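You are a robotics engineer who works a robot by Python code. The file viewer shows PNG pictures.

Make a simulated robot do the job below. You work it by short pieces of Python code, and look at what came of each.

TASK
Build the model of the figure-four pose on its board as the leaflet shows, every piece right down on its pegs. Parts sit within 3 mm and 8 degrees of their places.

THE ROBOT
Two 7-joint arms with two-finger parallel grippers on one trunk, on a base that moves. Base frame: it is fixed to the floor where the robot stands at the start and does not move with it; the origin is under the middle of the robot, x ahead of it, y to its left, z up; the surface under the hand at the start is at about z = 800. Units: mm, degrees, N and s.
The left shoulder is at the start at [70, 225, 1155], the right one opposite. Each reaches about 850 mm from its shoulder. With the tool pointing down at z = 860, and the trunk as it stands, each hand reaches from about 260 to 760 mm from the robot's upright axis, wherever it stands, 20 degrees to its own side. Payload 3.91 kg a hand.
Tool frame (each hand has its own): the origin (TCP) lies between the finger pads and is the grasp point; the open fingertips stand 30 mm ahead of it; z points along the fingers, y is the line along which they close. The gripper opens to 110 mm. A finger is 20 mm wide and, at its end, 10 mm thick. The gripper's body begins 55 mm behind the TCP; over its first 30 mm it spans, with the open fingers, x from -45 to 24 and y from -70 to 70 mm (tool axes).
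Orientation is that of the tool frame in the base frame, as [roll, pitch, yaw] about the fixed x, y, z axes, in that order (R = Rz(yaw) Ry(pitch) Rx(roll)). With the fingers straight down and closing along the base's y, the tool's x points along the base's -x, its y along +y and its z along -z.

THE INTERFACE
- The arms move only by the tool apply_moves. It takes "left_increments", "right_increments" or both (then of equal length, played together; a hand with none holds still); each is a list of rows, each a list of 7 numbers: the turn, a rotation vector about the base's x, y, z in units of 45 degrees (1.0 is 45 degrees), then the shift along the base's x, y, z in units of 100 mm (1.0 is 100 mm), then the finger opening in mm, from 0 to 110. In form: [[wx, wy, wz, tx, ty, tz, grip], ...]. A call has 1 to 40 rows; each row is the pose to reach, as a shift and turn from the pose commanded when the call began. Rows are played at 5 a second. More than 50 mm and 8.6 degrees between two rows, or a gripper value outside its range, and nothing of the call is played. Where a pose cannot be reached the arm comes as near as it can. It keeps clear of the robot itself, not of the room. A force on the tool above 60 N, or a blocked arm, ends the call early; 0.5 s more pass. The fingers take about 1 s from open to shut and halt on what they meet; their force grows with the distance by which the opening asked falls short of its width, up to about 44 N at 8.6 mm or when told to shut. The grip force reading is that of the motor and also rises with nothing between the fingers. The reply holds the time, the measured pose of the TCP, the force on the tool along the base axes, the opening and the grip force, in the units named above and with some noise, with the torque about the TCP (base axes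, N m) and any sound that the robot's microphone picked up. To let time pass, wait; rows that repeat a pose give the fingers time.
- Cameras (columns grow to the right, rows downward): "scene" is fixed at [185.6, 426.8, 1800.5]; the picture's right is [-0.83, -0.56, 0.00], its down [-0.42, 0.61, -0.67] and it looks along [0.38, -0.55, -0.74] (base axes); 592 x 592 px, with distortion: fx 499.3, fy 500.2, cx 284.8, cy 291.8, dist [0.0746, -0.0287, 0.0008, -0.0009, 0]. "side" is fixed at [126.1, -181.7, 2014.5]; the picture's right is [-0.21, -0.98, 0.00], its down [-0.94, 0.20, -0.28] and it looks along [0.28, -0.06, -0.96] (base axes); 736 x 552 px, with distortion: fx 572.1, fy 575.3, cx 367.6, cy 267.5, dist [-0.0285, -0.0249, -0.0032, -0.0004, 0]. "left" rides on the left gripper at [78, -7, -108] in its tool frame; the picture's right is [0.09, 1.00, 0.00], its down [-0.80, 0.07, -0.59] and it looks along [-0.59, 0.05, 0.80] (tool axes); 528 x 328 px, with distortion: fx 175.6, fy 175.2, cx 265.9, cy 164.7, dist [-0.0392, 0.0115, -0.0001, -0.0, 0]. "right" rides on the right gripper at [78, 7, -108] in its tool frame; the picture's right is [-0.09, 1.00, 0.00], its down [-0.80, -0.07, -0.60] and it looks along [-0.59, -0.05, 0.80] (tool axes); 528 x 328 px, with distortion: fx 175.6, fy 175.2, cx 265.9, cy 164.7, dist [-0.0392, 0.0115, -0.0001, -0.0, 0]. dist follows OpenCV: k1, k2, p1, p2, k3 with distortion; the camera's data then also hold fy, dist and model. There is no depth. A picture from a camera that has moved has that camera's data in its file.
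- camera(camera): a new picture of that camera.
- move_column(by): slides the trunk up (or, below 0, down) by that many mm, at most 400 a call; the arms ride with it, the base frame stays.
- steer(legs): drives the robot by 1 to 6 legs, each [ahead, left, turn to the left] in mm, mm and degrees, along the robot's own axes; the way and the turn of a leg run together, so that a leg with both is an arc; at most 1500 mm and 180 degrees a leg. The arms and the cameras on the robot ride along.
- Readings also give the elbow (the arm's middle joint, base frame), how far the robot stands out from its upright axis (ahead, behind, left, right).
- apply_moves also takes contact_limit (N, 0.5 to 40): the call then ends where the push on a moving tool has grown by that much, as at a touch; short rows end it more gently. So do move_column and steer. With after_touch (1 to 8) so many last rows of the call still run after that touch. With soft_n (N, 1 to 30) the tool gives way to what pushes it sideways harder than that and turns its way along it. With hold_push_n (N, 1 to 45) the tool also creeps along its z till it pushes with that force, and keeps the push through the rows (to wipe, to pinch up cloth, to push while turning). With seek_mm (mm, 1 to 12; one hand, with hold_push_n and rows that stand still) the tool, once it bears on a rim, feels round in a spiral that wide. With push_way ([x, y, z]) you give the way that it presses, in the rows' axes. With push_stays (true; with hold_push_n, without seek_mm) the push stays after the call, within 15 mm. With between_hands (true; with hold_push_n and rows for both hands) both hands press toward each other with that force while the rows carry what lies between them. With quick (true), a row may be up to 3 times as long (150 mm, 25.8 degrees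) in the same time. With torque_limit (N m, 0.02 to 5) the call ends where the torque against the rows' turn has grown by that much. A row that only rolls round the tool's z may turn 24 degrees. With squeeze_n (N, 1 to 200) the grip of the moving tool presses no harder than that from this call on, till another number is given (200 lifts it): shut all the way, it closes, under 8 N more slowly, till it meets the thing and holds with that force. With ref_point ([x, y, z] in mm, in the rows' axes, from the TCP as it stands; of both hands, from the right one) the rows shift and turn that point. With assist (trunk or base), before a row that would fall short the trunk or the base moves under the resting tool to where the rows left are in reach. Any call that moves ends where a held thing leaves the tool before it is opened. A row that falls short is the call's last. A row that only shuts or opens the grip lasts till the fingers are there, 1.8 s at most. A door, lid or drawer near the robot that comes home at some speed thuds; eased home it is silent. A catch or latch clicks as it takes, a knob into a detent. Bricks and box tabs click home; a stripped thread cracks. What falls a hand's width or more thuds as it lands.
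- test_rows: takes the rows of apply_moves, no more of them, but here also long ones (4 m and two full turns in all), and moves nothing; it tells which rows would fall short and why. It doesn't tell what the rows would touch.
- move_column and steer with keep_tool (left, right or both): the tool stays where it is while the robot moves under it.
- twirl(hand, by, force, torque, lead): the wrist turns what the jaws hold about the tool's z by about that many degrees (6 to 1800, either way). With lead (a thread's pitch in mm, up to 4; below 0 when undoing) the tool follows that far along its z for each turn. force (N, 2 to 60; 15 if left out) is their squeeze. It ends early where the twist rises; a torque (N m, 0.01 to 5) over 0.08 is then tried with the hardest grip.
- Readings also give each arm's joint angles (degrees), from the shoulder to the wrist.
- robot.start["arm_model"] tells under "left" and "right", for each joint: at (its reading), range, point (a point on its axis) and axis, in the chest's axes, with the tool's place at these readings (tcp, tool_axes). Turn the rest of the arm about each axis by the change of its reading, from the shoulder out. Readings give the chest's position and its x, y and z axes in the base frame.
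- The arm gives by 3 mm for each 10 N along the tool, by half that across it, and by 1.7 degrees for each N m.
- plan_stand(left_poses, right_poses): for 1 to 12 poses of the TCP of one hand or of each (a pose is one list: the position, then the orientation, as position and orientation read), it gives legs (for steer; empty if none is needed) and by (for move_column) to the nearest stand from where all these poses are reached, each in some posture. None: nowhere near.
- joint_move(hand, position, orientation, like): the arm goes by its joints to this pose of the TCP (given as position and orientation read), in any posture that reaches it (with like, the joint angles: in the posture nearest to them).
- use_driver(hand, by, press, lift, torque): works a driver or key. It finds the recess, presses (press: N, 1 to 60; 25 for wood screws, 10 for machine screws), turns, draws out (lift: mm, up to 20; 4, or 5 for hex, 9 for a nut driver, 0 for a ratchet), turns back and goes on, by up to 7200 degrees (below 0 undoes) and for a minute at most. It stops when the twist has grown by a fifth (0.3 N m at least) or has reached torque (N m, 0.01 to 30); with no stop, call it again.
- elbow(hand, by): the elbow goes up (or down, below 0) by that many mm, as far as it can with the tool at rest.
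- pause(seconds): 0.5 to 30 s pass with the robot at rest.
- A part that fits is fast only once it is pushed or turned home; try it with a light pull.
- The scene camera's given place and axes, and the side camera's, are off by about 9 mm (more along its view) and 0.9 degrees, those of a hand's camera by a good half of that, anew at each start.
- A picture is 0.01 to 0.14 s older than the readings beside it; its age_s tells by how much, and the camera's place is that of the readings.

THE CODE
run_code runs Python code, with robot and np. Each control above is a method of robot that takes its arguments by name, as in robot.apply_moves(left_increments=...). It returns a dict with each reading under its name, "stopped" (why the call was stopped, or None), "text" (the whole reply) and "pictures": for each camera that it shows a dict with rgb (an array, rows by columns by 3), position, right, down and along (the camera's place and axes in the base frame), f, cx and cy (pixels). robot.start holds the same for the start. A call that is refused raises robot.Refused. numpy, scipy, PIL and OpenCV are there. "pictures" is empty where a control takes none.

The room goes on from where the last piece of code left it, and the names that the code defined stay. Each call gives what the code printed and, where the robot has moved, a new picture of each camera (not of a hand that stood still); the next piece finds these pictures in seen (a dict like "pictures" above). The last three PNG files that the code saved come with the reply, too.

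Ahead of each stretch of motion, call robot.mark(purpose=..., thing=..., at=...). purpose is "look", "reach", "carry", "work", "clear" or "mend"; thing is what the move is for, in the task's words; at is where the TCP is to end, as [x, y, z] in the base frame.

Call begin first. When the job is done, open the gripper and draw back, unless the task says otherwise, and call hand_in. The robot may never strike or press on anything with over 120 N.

Request:
begin()

```text
The code runs in /workdir/runs/start0.
clock: 0.0
left_position: [441.9, 319.4, 1025.3]
left_orientation: [179.9, 0.0, 180.0]
left_force: [0.3, -0.6, 0.2]
left_torque: [0.0, 0.02, 0.02]
left_gripper_width: 110.0
left_gripper_force: 0.1
left_joint angles: [-19.7, 139.4, 18.9, 112.4, -60.7, 37.9, 140.0]
left_elbow: [164.9, 416.1, 1367.3]
right_position: [295.5, -447.8, 1023.3]
right_orientation: [180.0, -0.1, -179.9]
right_force: [-0.1, -1.5, 0.0]
right_torque: [-0.02, 0.01, -0.01]
right_gripper_width: 110.5
right_gripper_force: 0.0
right_joint angles: [28.3, 128.2, -25.0, 125.6, -75.9, 31.5, 111.9]
right_elbow: [-1.3, -466.6, 1320.0]
trunk travel left (down, up): [-650.0, 290.0]
robot x, y, heading: [-1.3, -1.7, -0.0]
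stands out: [494.0, 265.0, 494.0, 541.0]
chest position: [2.3, -1.4, 1160.8]
chest axes: [[1.0, 0.0, -0.0025], [0.0, 1.0, 0.0005], [0.0025, -0.0005, 1.0]]
at 0 s; pictures: scene, right, left, side
```

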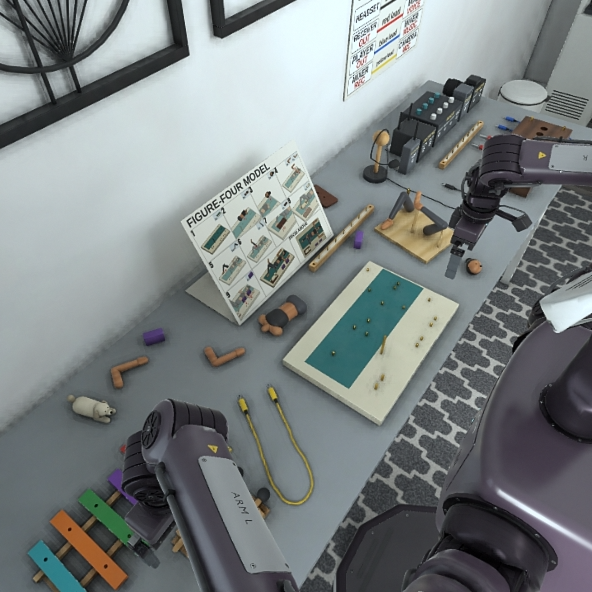

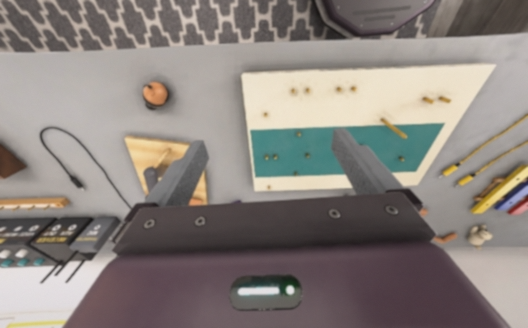

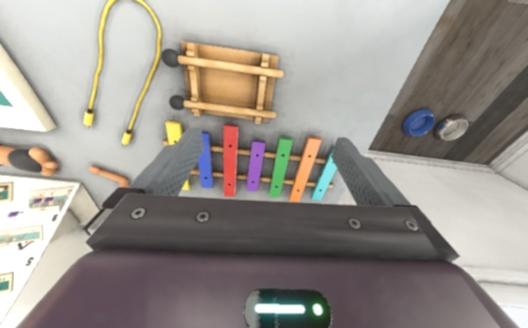

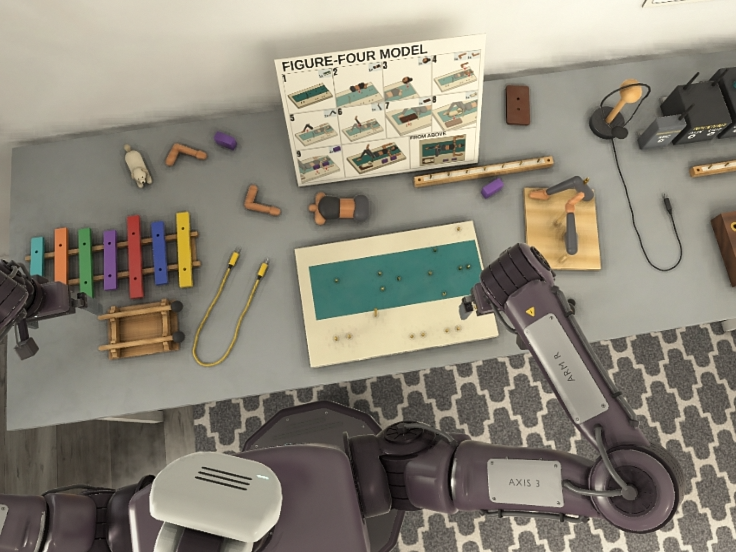

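```python
import cv2, numpy as np
from PIL import Image
print(robot.start.keys())
P=robot.start['pictures']
for k,v in P.items():
    print(k,{a:(b if a!='rgb' else b.shape) for a,b in v.items()})
def crop(img,x0,y0,x1,y1,s,name):
    c=img[y0:y1,x0:x1]
    c=cv2.resize(c,None,fx=s,fy=s,interpolation=cv2.INTER_CUBIC)
    Image.fromarray(c).save(name)
crop(P['side']['rgb'],265,25,495,195,6,'a.png')
crop(P['scene']['rgb'],170,135,345,335,6,'b.png')
print(robot.start['arm_model'])
```

```text
dict_keys(['stopped', 'text', 'clock', 'left_position', 'left_orientation', 'left_force', 'left_torque', 'left_gripper_width', 'left_gripper_force', 'left_joint angles', 'left_elbow', 'right_position', 'right_orientation', 'right_force', 'right_torque', 'right_gripper_width', 'right_gripper_force', 'right_joint angles', 'right_elbow', 'trunk travel left (down, up)', 'robot x, y, heading', 'stands out', 'chest position', 'chest axes', 'pictures', 'arm_model'])
scene {'position': array([ 185.6,  426.8, 1800.5]), 'right': array([-0.8281, -0.5606,  0.    ]), 'down': array([-0.4163,  0.6149, -0.6698]), 'along': array([ 0.3755, -0.5546, -0.7425]), 'f': 499.3, 'cx': 284.8, 'cy': 291.8, 'fy': 500.2, 'dist': array([ 0.0746, -0.0287,  0.0008, -0.0009,  0.    ]), 'model': 'radial', 'age_s': 0.075, 'rgb': (592, 592, 3)}
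right {'position': array([ 217.9, -443.2, 1131.5]), 'right': array([8.87e-02, 9.96e-01, 7.00e-04]), 'down': array([ 0.8022, -0.0719,  0.5927]), 'along': array([ 0.5903, -0.052 , -0.8054]), 'f': 175.6, 'cx': 265.9, 'cy': 164.7, 'fy': 175.2, 'dist': array([-0.0392,  0.0115, -0.0001, -0.    ,  0.    ]), 'model': 'radial', 'age_s': 0.042, 'rgb': (328, 528, 3)}
left {'position': array([ 362.9,  310.7, 1133.9]), 'right': array([-8.840e-02,  9.961e-01,  8.000e-04]), 'down': array([0.8016, 0.0707, 0.5937]), 'along': array([ 0.5913,  0.0531, -0.8047]), 'f': 175.6, 'cx': 265.9, 'cy': 164.7, 'fy': 175.2, 'dist': array([-0.0392,  0.0115, -0.0001, -0.    ,  0.    ]), 'model': 'radial', 'age_s': 0.024, 'rgb': (328, 528, 3)}
side {'position': array([ 126.1, -181.7, 2014.5]), 'right': array([-0.2097, -0.9778,  0.    ]), 'down': array([-0.9381,  0.2012, -0.282 ]), 'along': array([ 0.2758, -0.0591, -0.9594]), 'f': 572.1, 'cx': 367.6, 'cy': 267.5, 'fy': 575.3, 'dist': array([-0.0285, -0.0249, -0.0032, -0.0004,  0.    ]), 'model': 'radial', 'age_s': 0.085, 'rgb': (552, 736, 3)}
{'left': {'at': [-19.71, 139.39, 18.87, 112.37, -60.73, 37.89, 139.95], 'range': [[-66.0, 170.0], [-23.0, 147.0], [-147.0, 147.0], [2.0, 144.0], [-84.0, 84.0], [-115.0, 115.0], [-172.0, 172.0]], 'point': [[67.1, 155.6, -5.5], [67.1, 225.6, -5.6], [90.0, 284.2, 58.8], [162.6, 416.1, 206.6], [400.6, 290.9, 110.1], [436.1, 320.4, 51.0], [436.4, 320.3, -4.0]], 'axis': [[0.0, -1.0, 0.0005], [0.9422, -0.0002, -0.3349], [-0.2543, -0.6512, -0.715], [0.0985, 0.718, -0.689], [-0.6013, -0.5087, -0.6161], [-0.6435, 0.7654, -0.0039], [-0.0045, 0.0014, 1.0]], 'slides': [False, False, False, False, False, False, False], 'tcp': [437.0, 320.2, -139.0], 'tool_axes': [[-1.0, -0.0002, -0.0045], [-0.0001, 1.0, -0.0014], [0.0045, -0.0014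, -1.0]]}, 'right': {'at': [28.32, 128.25, -25.04, 125.62, -75.91, 31.52, 111.94], 'range': [[-66.0, 170.0], [-23.0, 147.0], [-147.0, 147.0], [2.0, 144.0], [-84.0, 84.0], [-115.0, 115.0], [-172.0, 172.0]], 'point': [[67.1, -154.4, -5.4], [67.1, -224.4, -5.3], [40.5, -295.1, 43.7], [-2.3, -465.1, 160.9], [274.2, -411.4, 113.3], [289.1, -447.7, 49.5], [289.3, -447.7, -5.5]], 'axis': [[0.0, -1.0, 0.0005], [-0.8791, -0.0002, -0.4766], [-0.2951, -0.785, 0.5446], [0.0329, 0.5613, 0.8269], [0.3162, -0.7907, 0.5242], [0.9276, 0.3735, 0.0038], [0.0042, -0.0001, -1.0]], 'slides': [False, False, False, False, False, False, False], 'tcp': [289.9, -447.7, -140.5], 'tool_axes': [[-1.0, 0.0, -0.0042], [0.0, 1.0, -0.0001], [0.0042, -0.0001, -1.0]]}}
at 0 s; pictures: a.png, b.png
```

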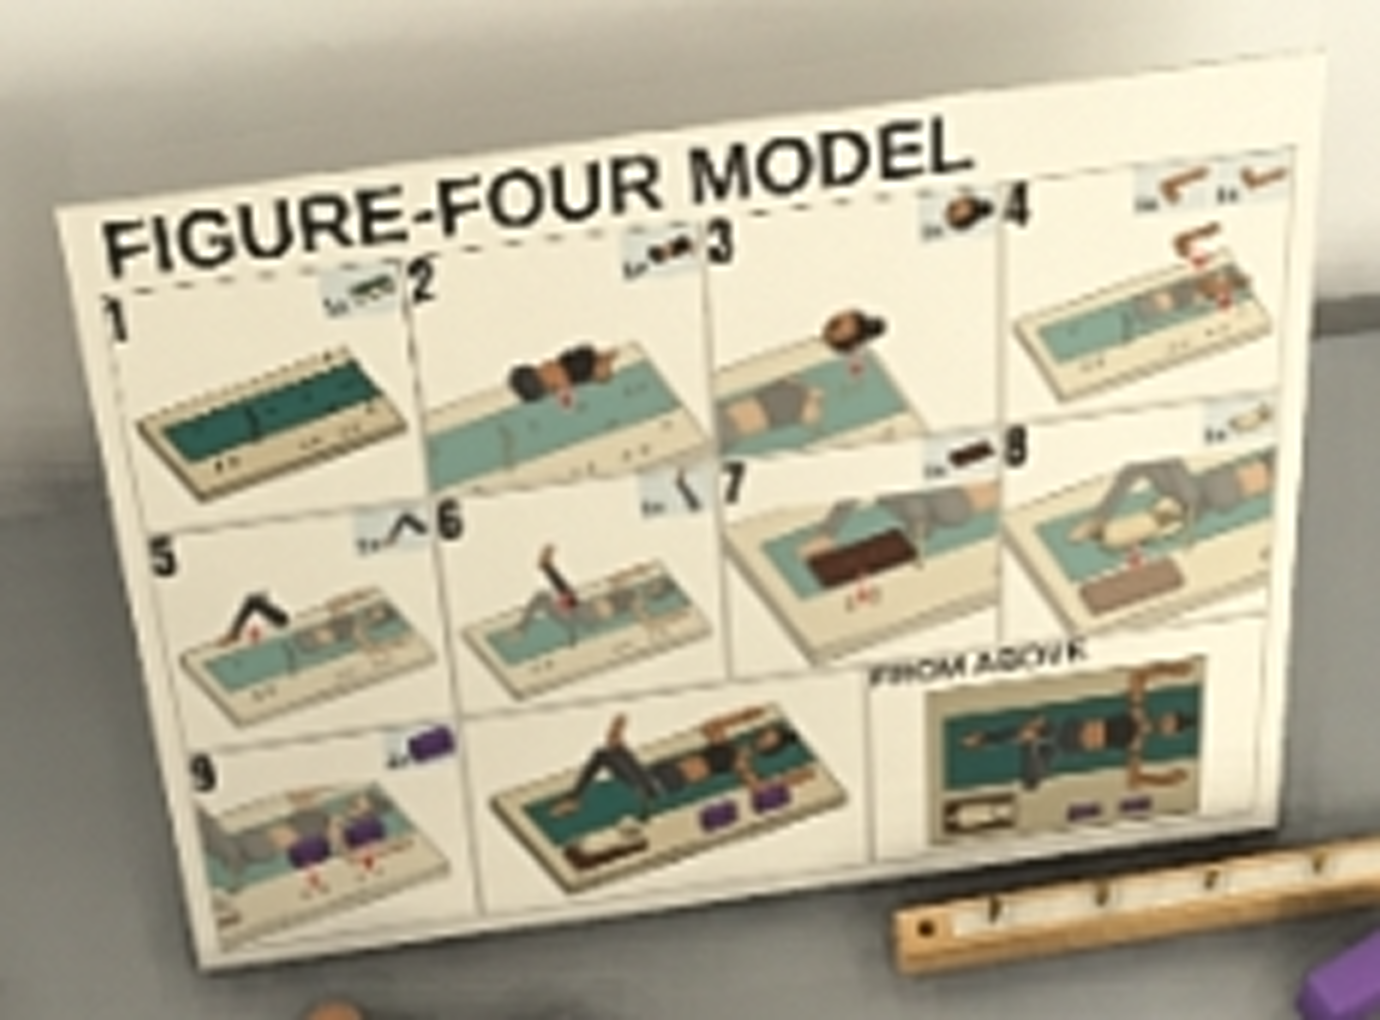

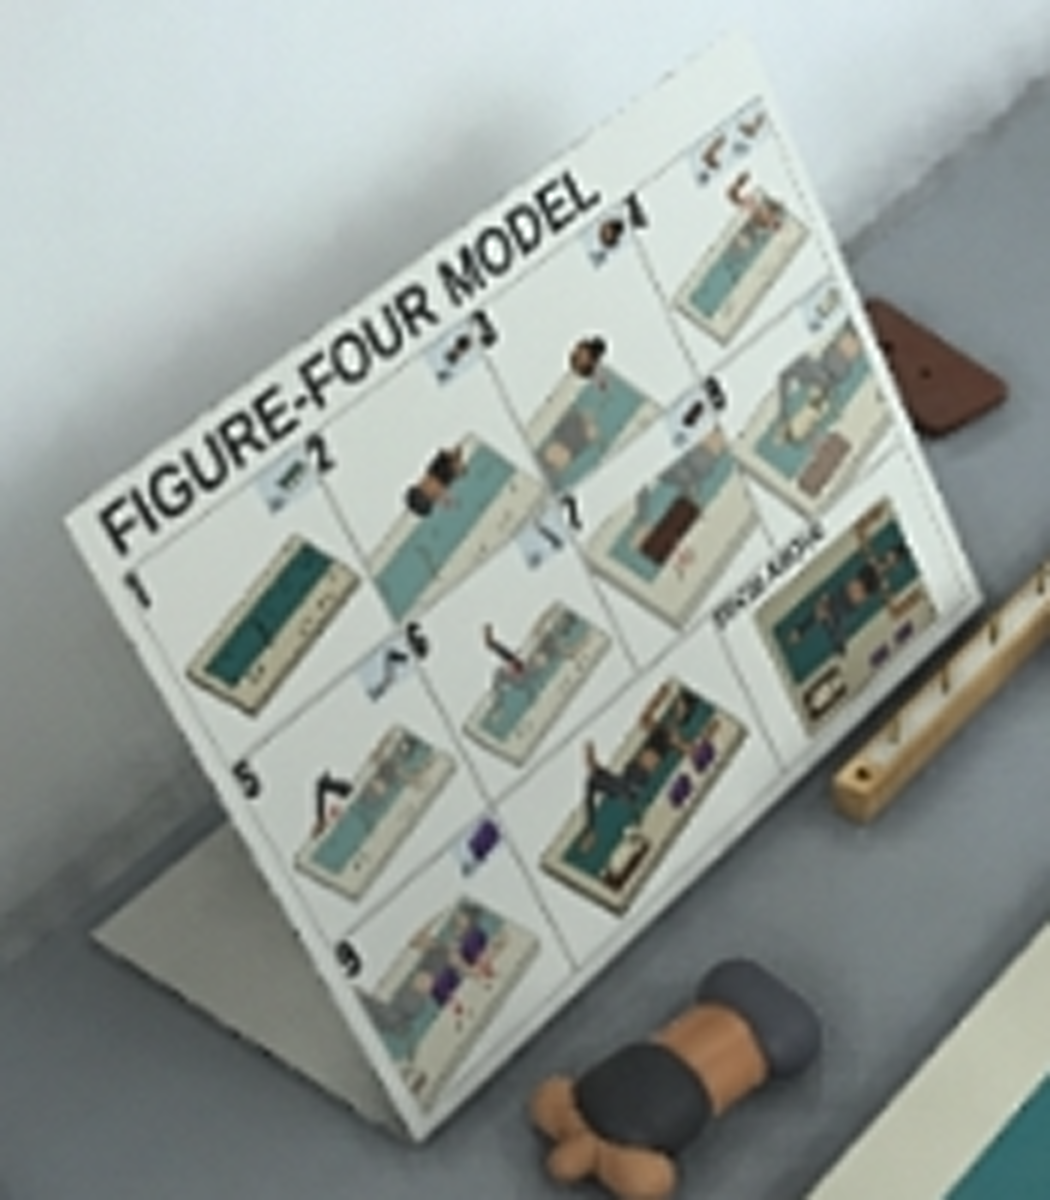

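```python
def avg(cam,n=8):
    ims=[];
    for i in range(n):
        r=robot.camera(camera=cam)
        p=r['pictures'][cam]
        ims.append(p['rgb'].astype(np.float32))
    q=dict(p); q['rgb']=np.clip(np.mean(ims,0),0,255).astype(np.uint8); q['f32']=np.mean(ims,0)
    return q
import time
t=time.time()
S0={c:avg(c,8) for c in ['side','scene','right','left']}
print(time.time()-t)
crop(S0['side']['rgb'],280,205,520,380,6,'a.png')
crop(S0['side']['rgb'],480,70,640,290,6,'b.png')
crop(S0['side']['rgb'],110,115,385,240,5,'c.png')
```

```text
11.513680219650269
at 0 s; pictures: a.png, b.png, c.png
```

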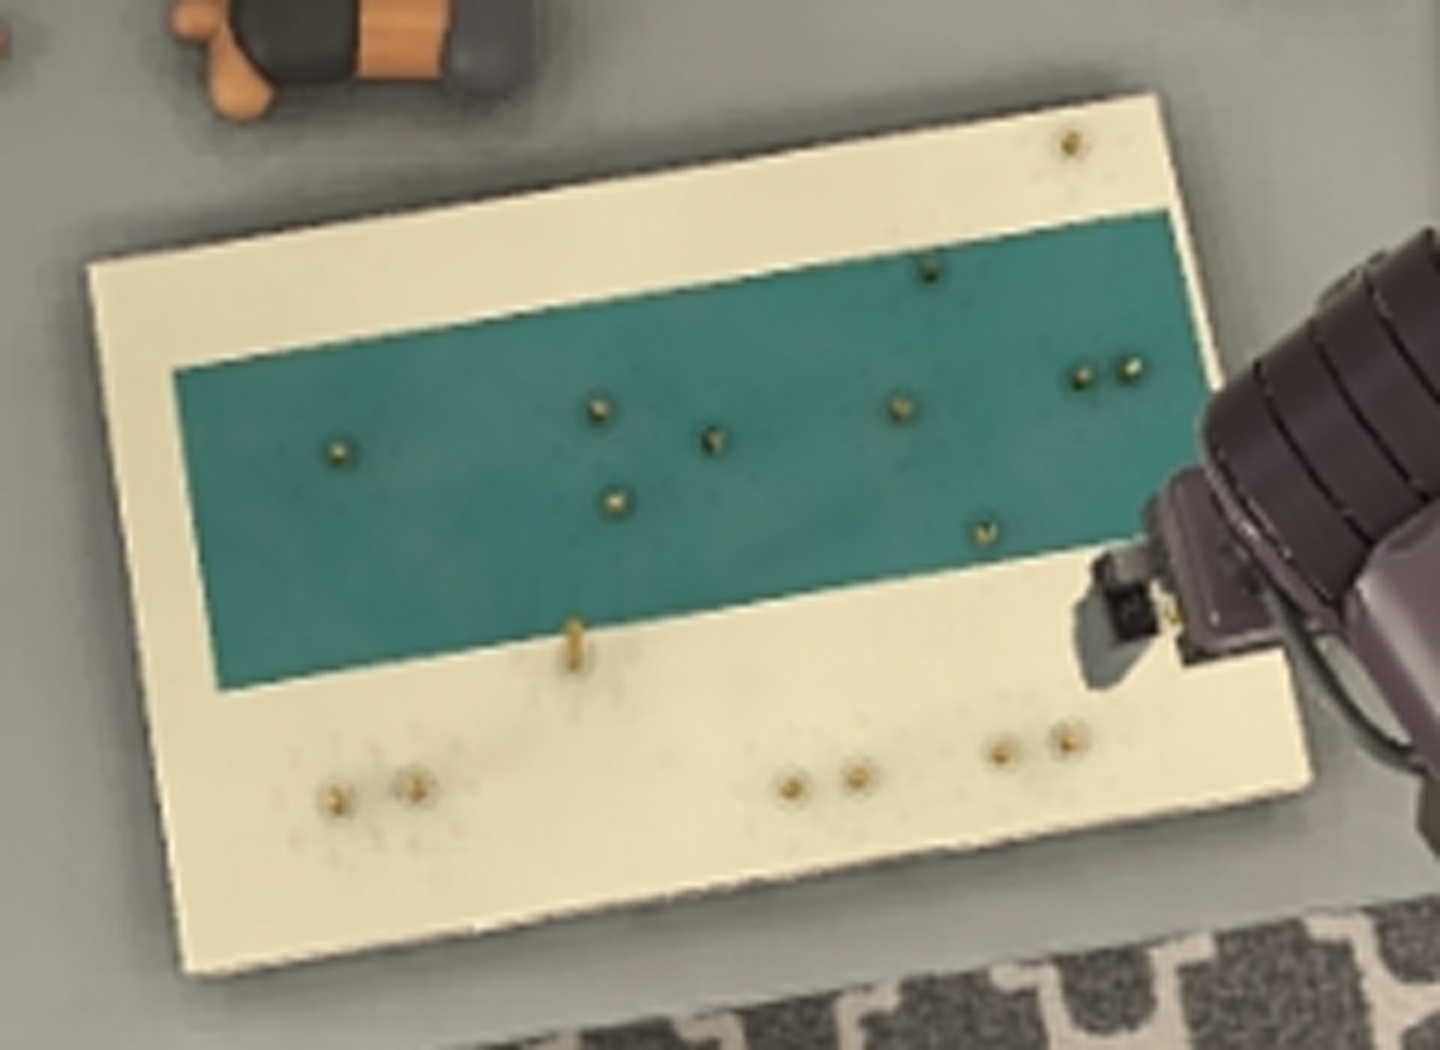

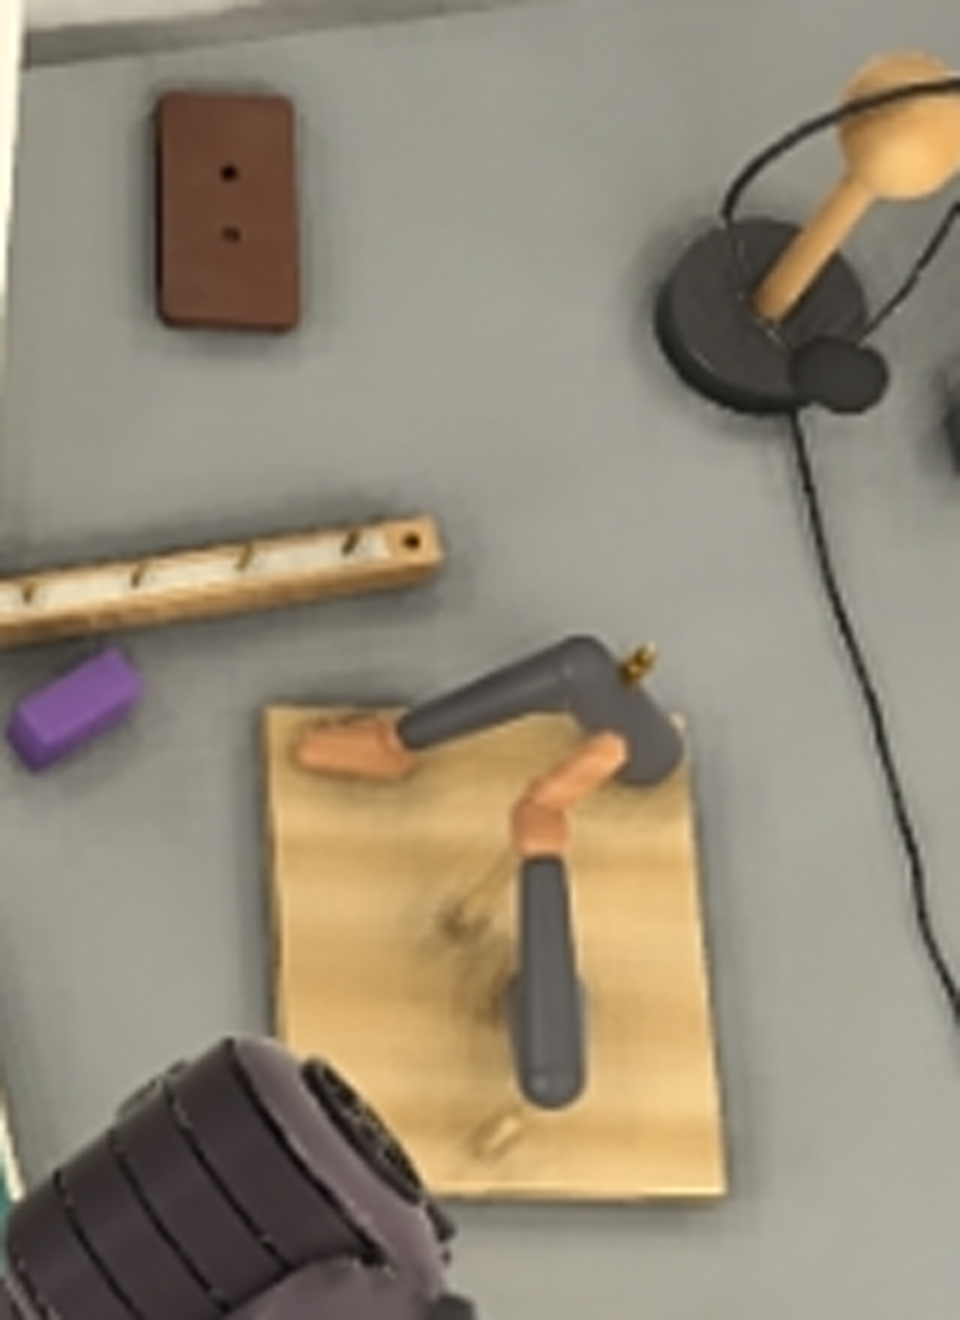

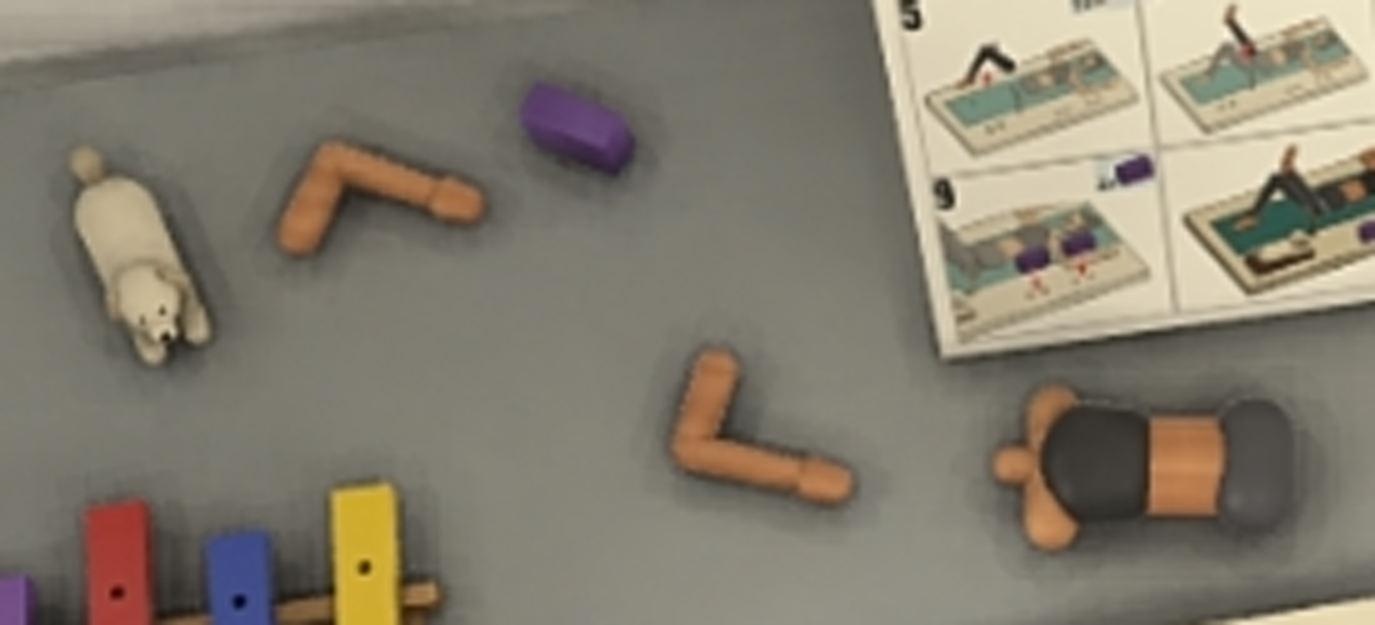

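```python
crop(S0['scene']['rgb'],270,250,470,430,7,'a.png')
crop(S0['scene']['rgb'],340,170,500,290,8,'b.png')
crop(S0['right']['rgb'],110,50,510,230,3.6,'c.png')
```

```text
at 0 s; pictures: a.png, b.png, c.png
```

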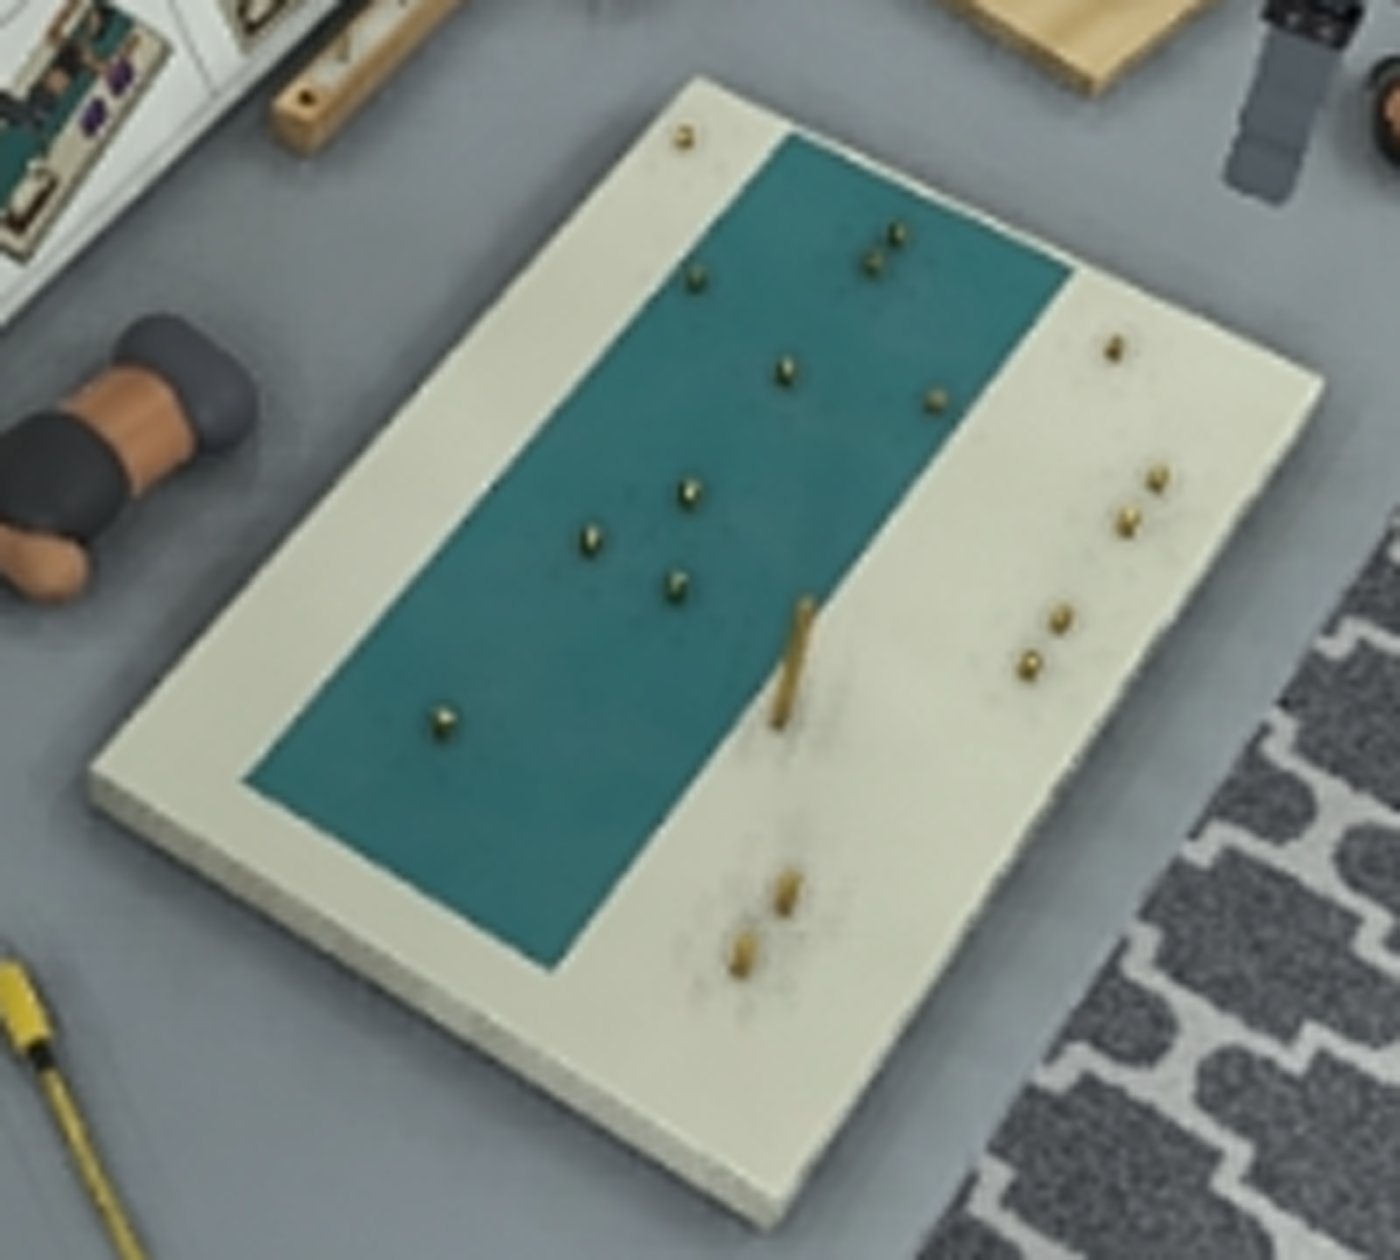

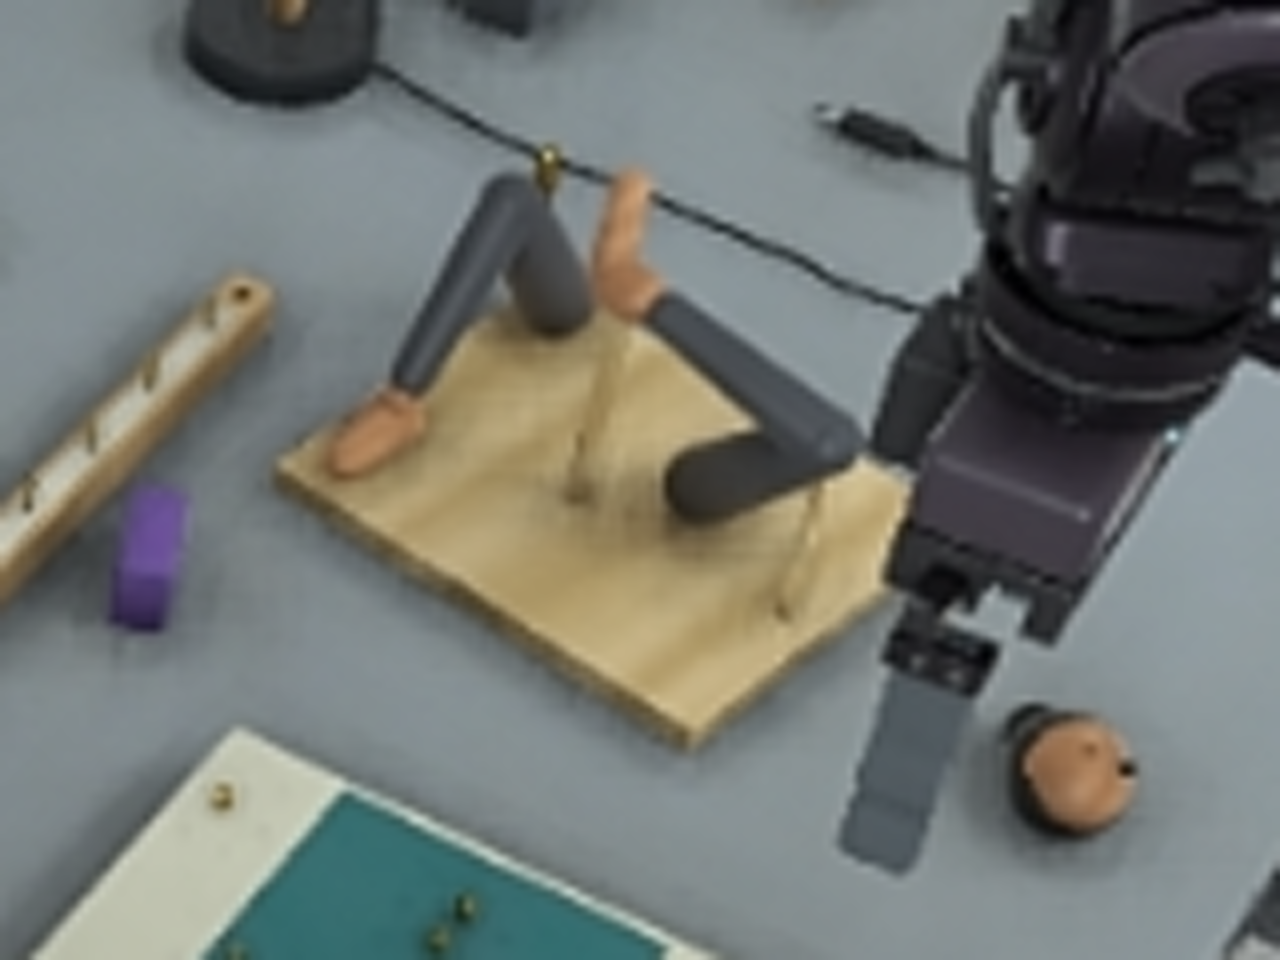

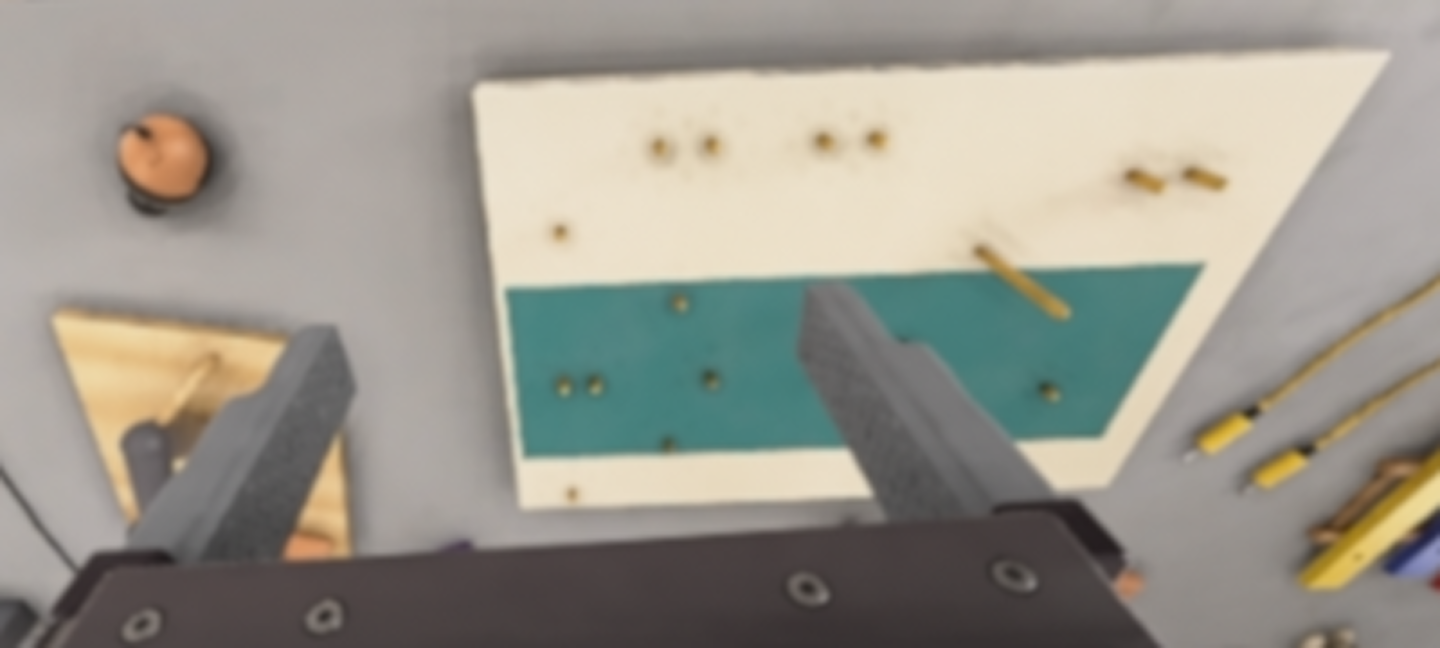

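```python
from scipy.spatial.transform import Rotation as Rot
from scipy.optimize import least_squares
def camR(c):
    R=np.array([c['right'],c['down'],c['along']],float)
    U,_,Vt=np.linalg.svd(R); return U@Vt
def proj(c,X):
    X=np.atleast_2d(np.array(X,float))
    Y=(X-np.array(c['position']))@camR(c).T
    x=Y[:,0]/Y[:,2]; y=Y[:,1]/Y[:,2]
    k1,k2,p1,p2,k3=c['dist']; r2=x*x+y*y
    d=1+k1*r2+k2*r2*r2+k3*r2**3
    xd=x*d+2*p1*x*y+p2*(r2+2*x*x); yd=y*d+p1*(r2+2*y*y)+2*p2*x*y
    return np.stack([c['f']*xd+c['cx'],c['fy']*yd+c['cy']],1)
def ray(c,uv):
    uv=np.atleast_2d(np.array(uv,float))
    xd=(uv[:,0]-c['cx'])/c['f']; yd=(uv[:,1]-c['cy'])/c['fy']
    k1,k2,p1,p2,k3=c['dist']; x=xd.copy(); y=yd.copy()
    for i in range(30):
        r2=x*x+y*y; d=1+k1*r2+k2*r2*r2+k3*r2**3
        x=(xd-(2*p1*x*y+p2*(r2+2*x*x)))/d; y=(yd-(p1*(r2+2*y*y)+2*p2*x*y))/d
    D=np.stack([x,y,np.ones_like(x)],1)@camR(c)
    return D/np.linalg.norm(D,axis=1,keepdims=True)
def onz(c,uv,z):
    D=ray(c,uv); o=np.array(c['position'],float)
    return o+D*((z-o[2])/D[:,2])[:,None]
def tri(obs):
    A=np.zeros((3,3)); b=np.zeros(3)
    for c,uv in obs:
        d=ray(c,uv)[0]; M=np.eye(3)-np.outer(d,d); A+=M; b+=M@np.array(c['position'])
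    X=np.linalg.solve(A,b)
    return X,[np.round(proj(c,X)[0]-np.array(uv),1) for c,uv in obs]
def uncrop(x0,y0,s,p): return ((p[0]+0.5)/s-0.5+x0,(p[1]+0.5)/s-0.5+y0)
sd=lambda *p:uncrop(280,205,6,p); sc=lambda *p:uncrop(270,250,7,p); rt=lambda *p:uncrop(110,50,3.6,p)
F={ # side, scene, right
'c_fl':(sd(87,265),sc(88,768),rt(1108,486)),
'c_fr':(sd(1157,93),sc(699,74),rt(521,508)),
'c_nr':(sd(1312,780),sc(1326,381),rt(474,86)),
'c_nl':(sd(186,975),sc(772,1205),rt(1390,52)),
'm_fl':(sd(173,371),sc(241,781),rt(1101,436)),
'm_fr':(sd(1168,208),sc(793,133),rt(524,458)),
'm_nl':(sd(219,692),sc(552,973),rt(1206,263)),
'm_nr':(None,sc(1076,270),rt(505,288)),
'foot':(sd(339,452),sc(443,720),rt(1049,391)),
'hipF':(sd(599,410),sc(591,539),None),
'hipN':(sd(616,501),sc(677,585),None),
't1':(sd(713,440),sc(690,492),None),
't2':(sd(901,408),sc(786,370),rt(711,380)),
'h1':(sd(1082,377),sc(874,264),rt(596,385)),
'h2':(sd(1130,369),sc(897,234),rt(565,386)),
'aF1':(sd(930,270),sc(695,279),rt(669,444)),
'aF2':(sd(1071,144),sc(684,137),rt(572,494)),
'aN1':(sd(985,531),sc(936,401),rt(680,302)),
'aN2':(None,sc(1114,349),rt(560,233)),
'b1':(sd(791,788),sc(1029,665),rt(876,140)),
'b2':(sd(858,777),sc(1060,619),rt(825,142)),
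'b3':(sd(1001,753),sc(1127,522),rt(711,146)),
'b4':(sd(1069,742),sc(1158,478),rt(660,148)),
'postT':(sd(574,625),sc(807,600),rt(1066,314)),
'postB':(sd(573,664),sc(779,724),rt(980,250)),
'd1T':(sd(336,797),sc(746,938),rt(1223,183)),
'd2T':(sd(416,783),sc(792,875),rt(1161,186)),
}
cams=[S0['side'],S0['scene'],S0['right']]
for k,v in F.items():
    X,r=tri([(c,u) for c,u in zip(cams,v) if u is not None]); print(k,np.round(X,1),r)
```

```text
c_fl [ 543.9 -107.9  834.4] [array([ 0. , -1.7]), array([4. , 6.3]), array([-1.5,  5.3])]
c_fr [ 528.  -504.1  834.8] [array([-0.2, -2.4]), array([2.9, 6.6]), array([-2.2,  5.8])]
c_nr [ 267.7 -483.1  857.5] [array([-1.1, -1.9]), array([5.9, 3.3]), array([0.1, 8.8])]
c_nl [288.  -98.5 836.2] [array([ 0.8, -2.9]), array([5.8, 5.3]), array([-2.5,  7.3])]
m_fl [ 498.4 -131.7  835.1] [array([ 0.2, -2. ]), array([4.4, 6.5]), array([-1.5,  5.8])]
m_fr [ 483.  -495.8  836.3] [array([-0.2, -2.1]), array([3.2, 6.3]), array([-2.1,  6.1])]
m_nl [ 380.1 -127.4  837.8] [array([ 0.7, -2.2]), array([4.9, 5.6]), array([-1.4,  6.1])]
m_nr [ 365.3 -488.1  844.3] [array([3.7, 4.9]), array([-1.4,  8.5])]
foot [ 453.9 -184.7  843.2] [array([ 0.5, -1.9]), array([4.4, 6.3]), array([-1.4,  6.4])]
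hipF [ 451.8 -274.5  859.7] [array([-1.1, -4.7]), array([3.6, 2.4])]
hipN [ 418.4 -273.3  860.1] [array([-1.1, -4.7]), array([3.6, 2.4])]
t1 [ 433.  -311.1  860.2] [array([-1.1, -4.9]), array([3.7, 2.5])]
t2 [ 427.7 -381.7  846.1] [array([ 0.1, -2.1]), array([4.4, 6. ]), array([-1.4,  6.9])]
h1 [ 425.2 -446.4  845.6] [array([-0.4, -1.9]), array([4. , 5.7]), array([-1.8,  6.7])]
h2 [ 424.4 -463.8  846. ] [array([-0.4, -1.9]), array([4. , 5.8]), array([-1.9,  6.8])]
aF1 [ 476.6 -404.8  841. ] [array([-0., -2.]), array([3.8, 6.4]), array([-1.8,  6.5])]
aF2 [ 514.7 -467.7  838.4] [array([-0. , -2.6]), array([3.3, 6.7]), array([-1.9,  5.9])]
aN1 [ 377.3 -399.4  847.6] [array([ 0. , -1.9]), array([4.8, 5.4]), array([-1.1,  7.4])]
aN2 [ 337.  -456.5  850.5] [array([4.4, 4.5]), array([-1. ,  9.2])]
b1 [ 304.  -313.9  848.9] [array([ 0.9, -2.3]), array([5.3, 4.7]), array([-0.3,  7.7])]
b2 [ 302.8 -336.6  850.1] [array([ 0.6, -2.4]), array([5.5, 4.6]), array([-0.3,  7.8])]
b3 [ 300.2 -386.   852.5] [array([ 0.5, -2.4]), array([5.5, 4.5]), array([0.1, 8. ])]
b4 [ 298.7 -408.4  854.9] [array([ 0.1, -2.3]), array([5.6, 4.3]), array([-0. ,  8.1])]
postT [ 363.3 -249.1  907.7] [array([ 0.5, -2.6]), array([5.1, 5.8]), array([-1.5,  7.8])]
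postB [ 362.8 -249.6  841.6] [array([ 0.6, -2. ]), array([4.9, 5.2]), array([-1.1,  6.9])]
d1T [ 331.9 -160.8  858.2] [array([ 0.8, -2.2]), array([5.4, 5.5]), array([-1.8,  7.7])]
d2T [ 330.6 -188.6  859. ] [array([ 1. , -2.2]), array([5.2, 5.4]), array([-1.4,  7.6])]
at 0 s; pictures: none, as the robot has not moved
```

```python
def Rtool(o): return Rot.from_euler('xyz',o,degrees=True).as_matrix()
st=robot.start
def fing_pts(pos,ori,w):
    R=Rtool(ori); pts=[]
    for sy in(-1,1):
        for sx in(-1,1):
            for t in(0,10):
                pts.append([sx*10,sy*(w/2+t),30])
    return np.array(pos)+np.array(pts)@R.T
def show(c,x0,y0,x1,y1,s,name,pts3=None,pts2=None,lines=None,img=None,labels=None,r=3):
    im=(c['rgb'] if img is None else img)[y0:y1,x0:x1]
    im=np.ascontiguousarray(cv2.resize(im,None,fx=s,fy=s,interpolation=cv2.INTER_CUBIC))
    f=lambda u:(int(round((u[0]-x0+0.5)*s-0.5)),int(round((u[1]-y0+0.5)*s-0.5)))
    if pts3 is not None:
        for i,u in enumerate(proj(c,pts3)):
            if np.all(np.abs(u)<5000):
                cv2.circle(im,f(u),r,(255,0,0),1,cv2.LINE_AA)
                if labels: cv2.putText(im,labels[i],(f(u)[0]+5,f(u)[1]-5),0,0.45,(255,0,255),1,cv2.LINE_AA)
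    if pts2 is not None:
        for u in pts2: cv2.circle(im,f(u),r,(0,255,0),1,cv2.LINE_AA)
    if lines is not None:
        for L in lines:
            U=proj(c,L)
            for a,b in zip(U[:-1],U[1:]):
                if np.all(np.abs(a)<5000) and np.all(np.abs(b)<5000): cv2.line(im,f(a),f(b),(255,0,0),1,cv2.LINE_AA)
    if name: Image.fromarray(im).save(name)
    return im
fr=fing_pts(st['right_position'],st['right_orientation'],110.3)
fl=fing_pts(st['left_position'],st['left_orientation'],110)
a=show(S0['right'],120,110,430,240,4.5,None,fr); b=show(S0['left'],120,110,430,240,4.5,None,fl)
Image.fromarray(np.vstack([a,b])).save('a.png')
a=show(S0['scene'],420,200,540,300,7,None,fr); b=show(S0['scene'],100,480,220,580,7,None,fl)
Image.fromarray(np.hstack([a,b])).save('b.png')
a=show(S0['side'],440,260,560,360,7,None,fr); b=show(S0['side'],0,270,120,370,7,None,fl)
Image.fromarray(np.hstack([a,b])).save('c.png')
```

```text
at 0 s; pictures: a.png, b.png, c.png
```

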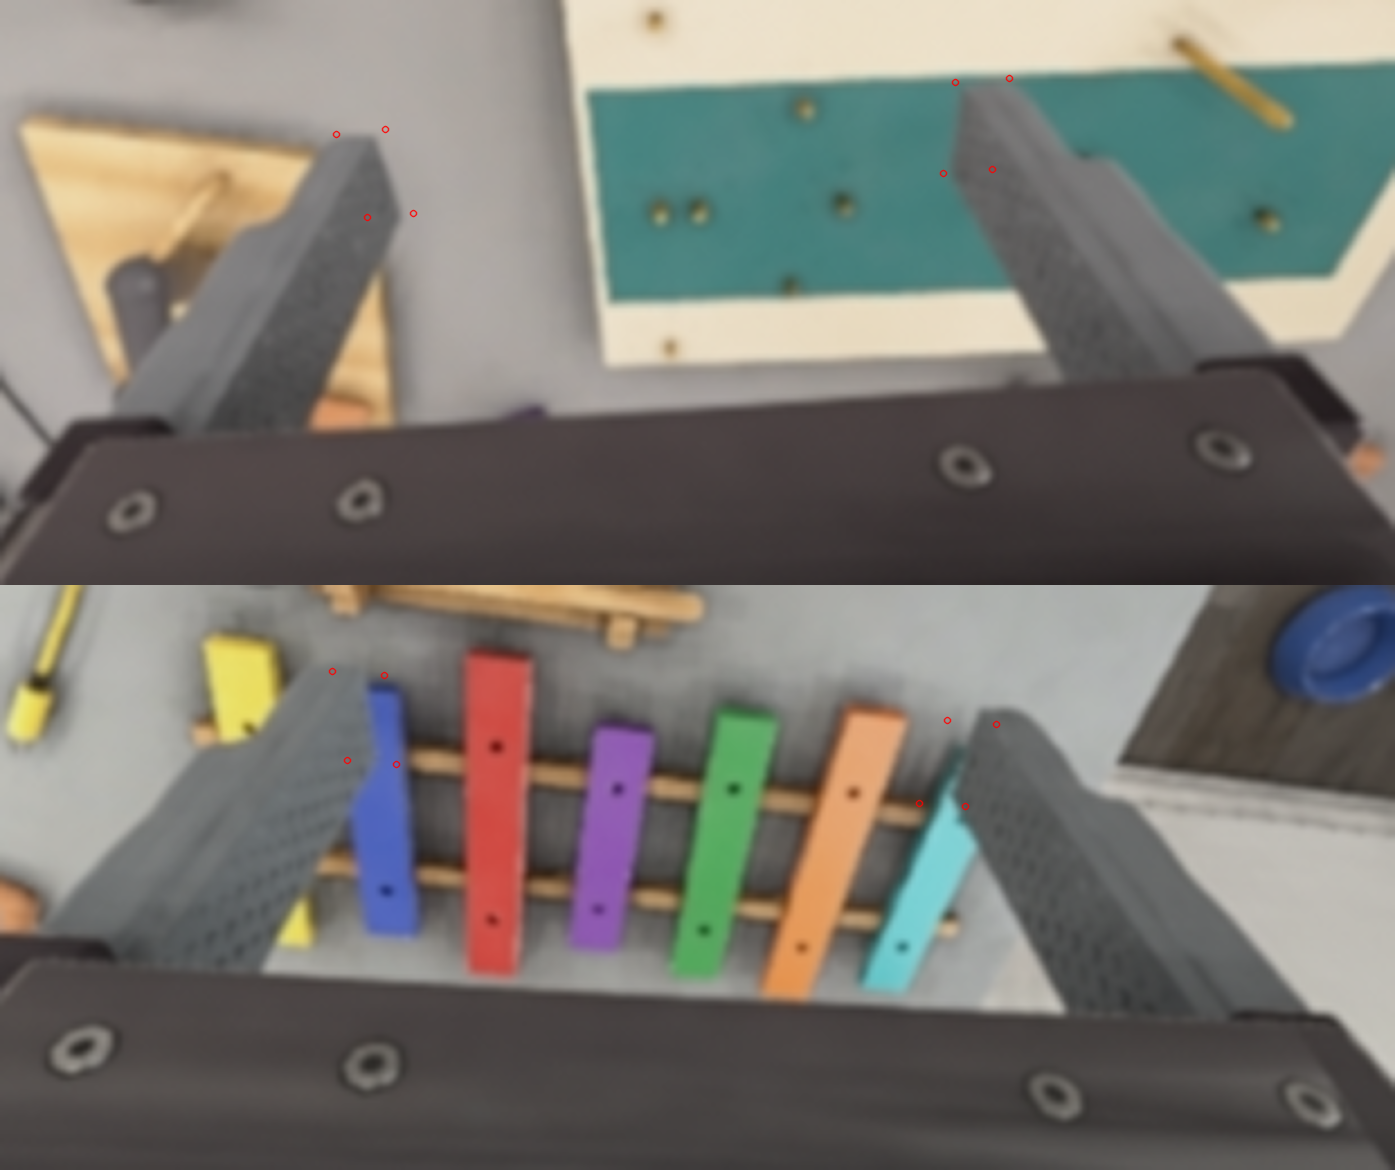

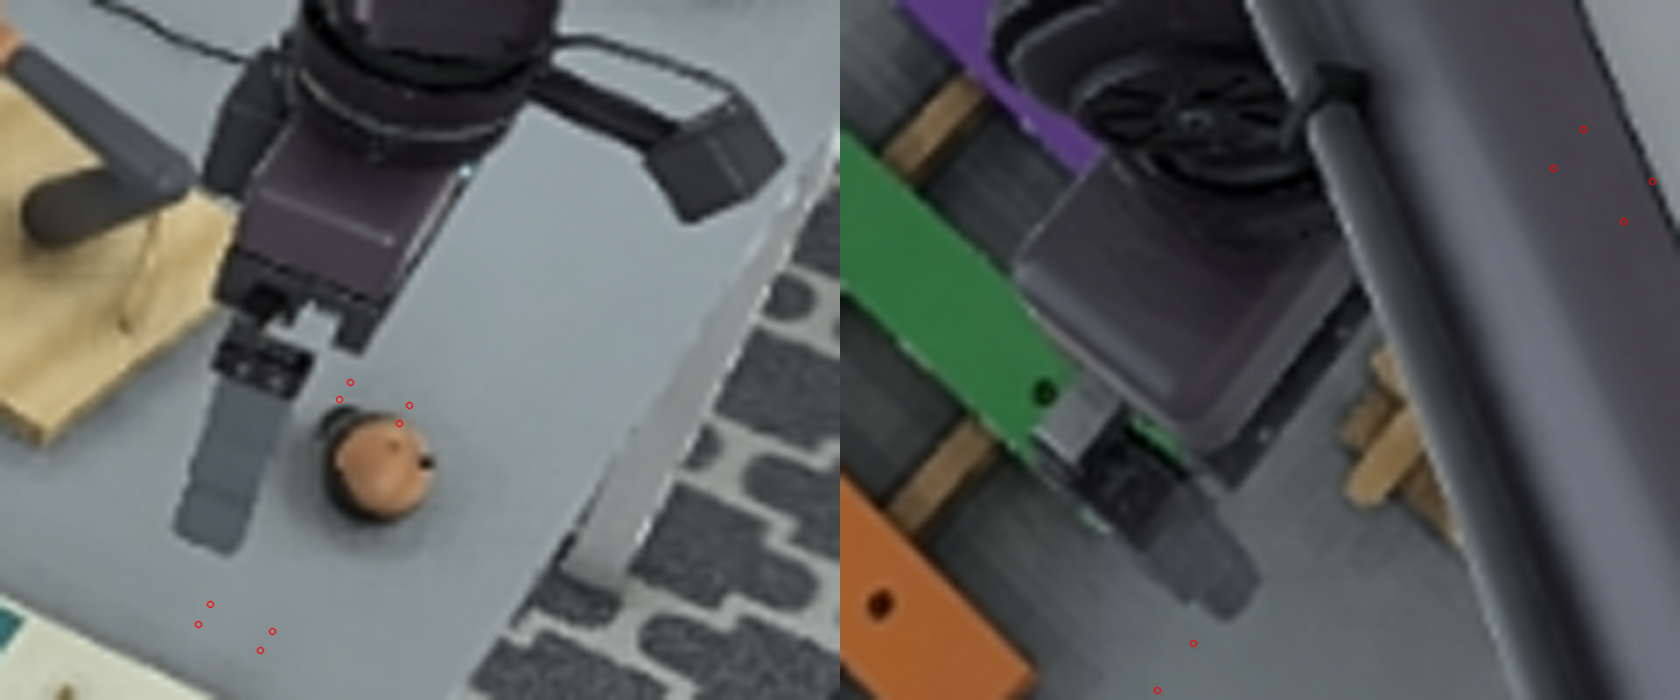

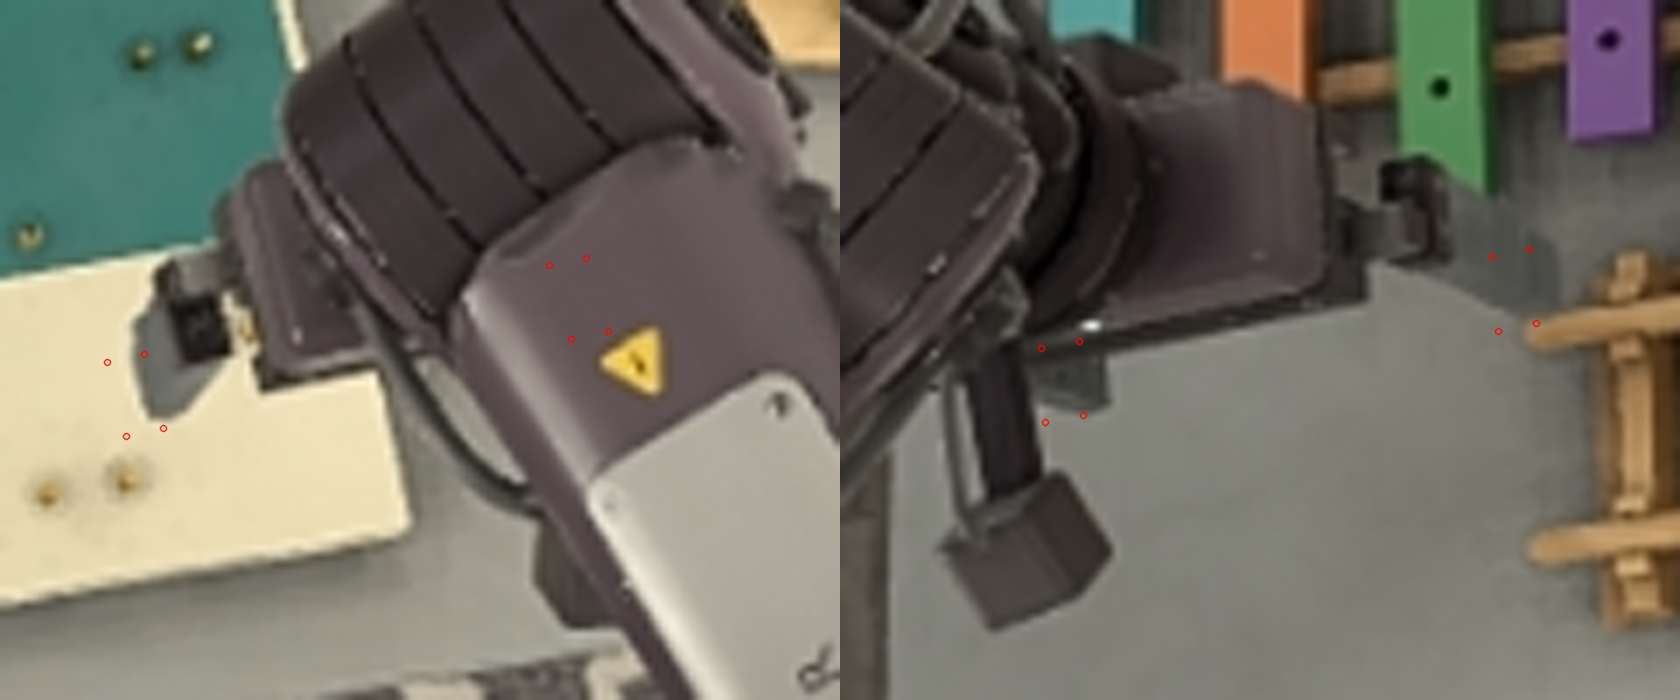

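```python
show(S0['left'],0,0,360,240,4,'a.png')
show(S0['side'],10,190,290,380,5,'b.png')
show(S0['scene'],10,370,330,592,4.5,'c.png')
```

```text
at 0 s; pictures: a.png, b.png, c.png
```

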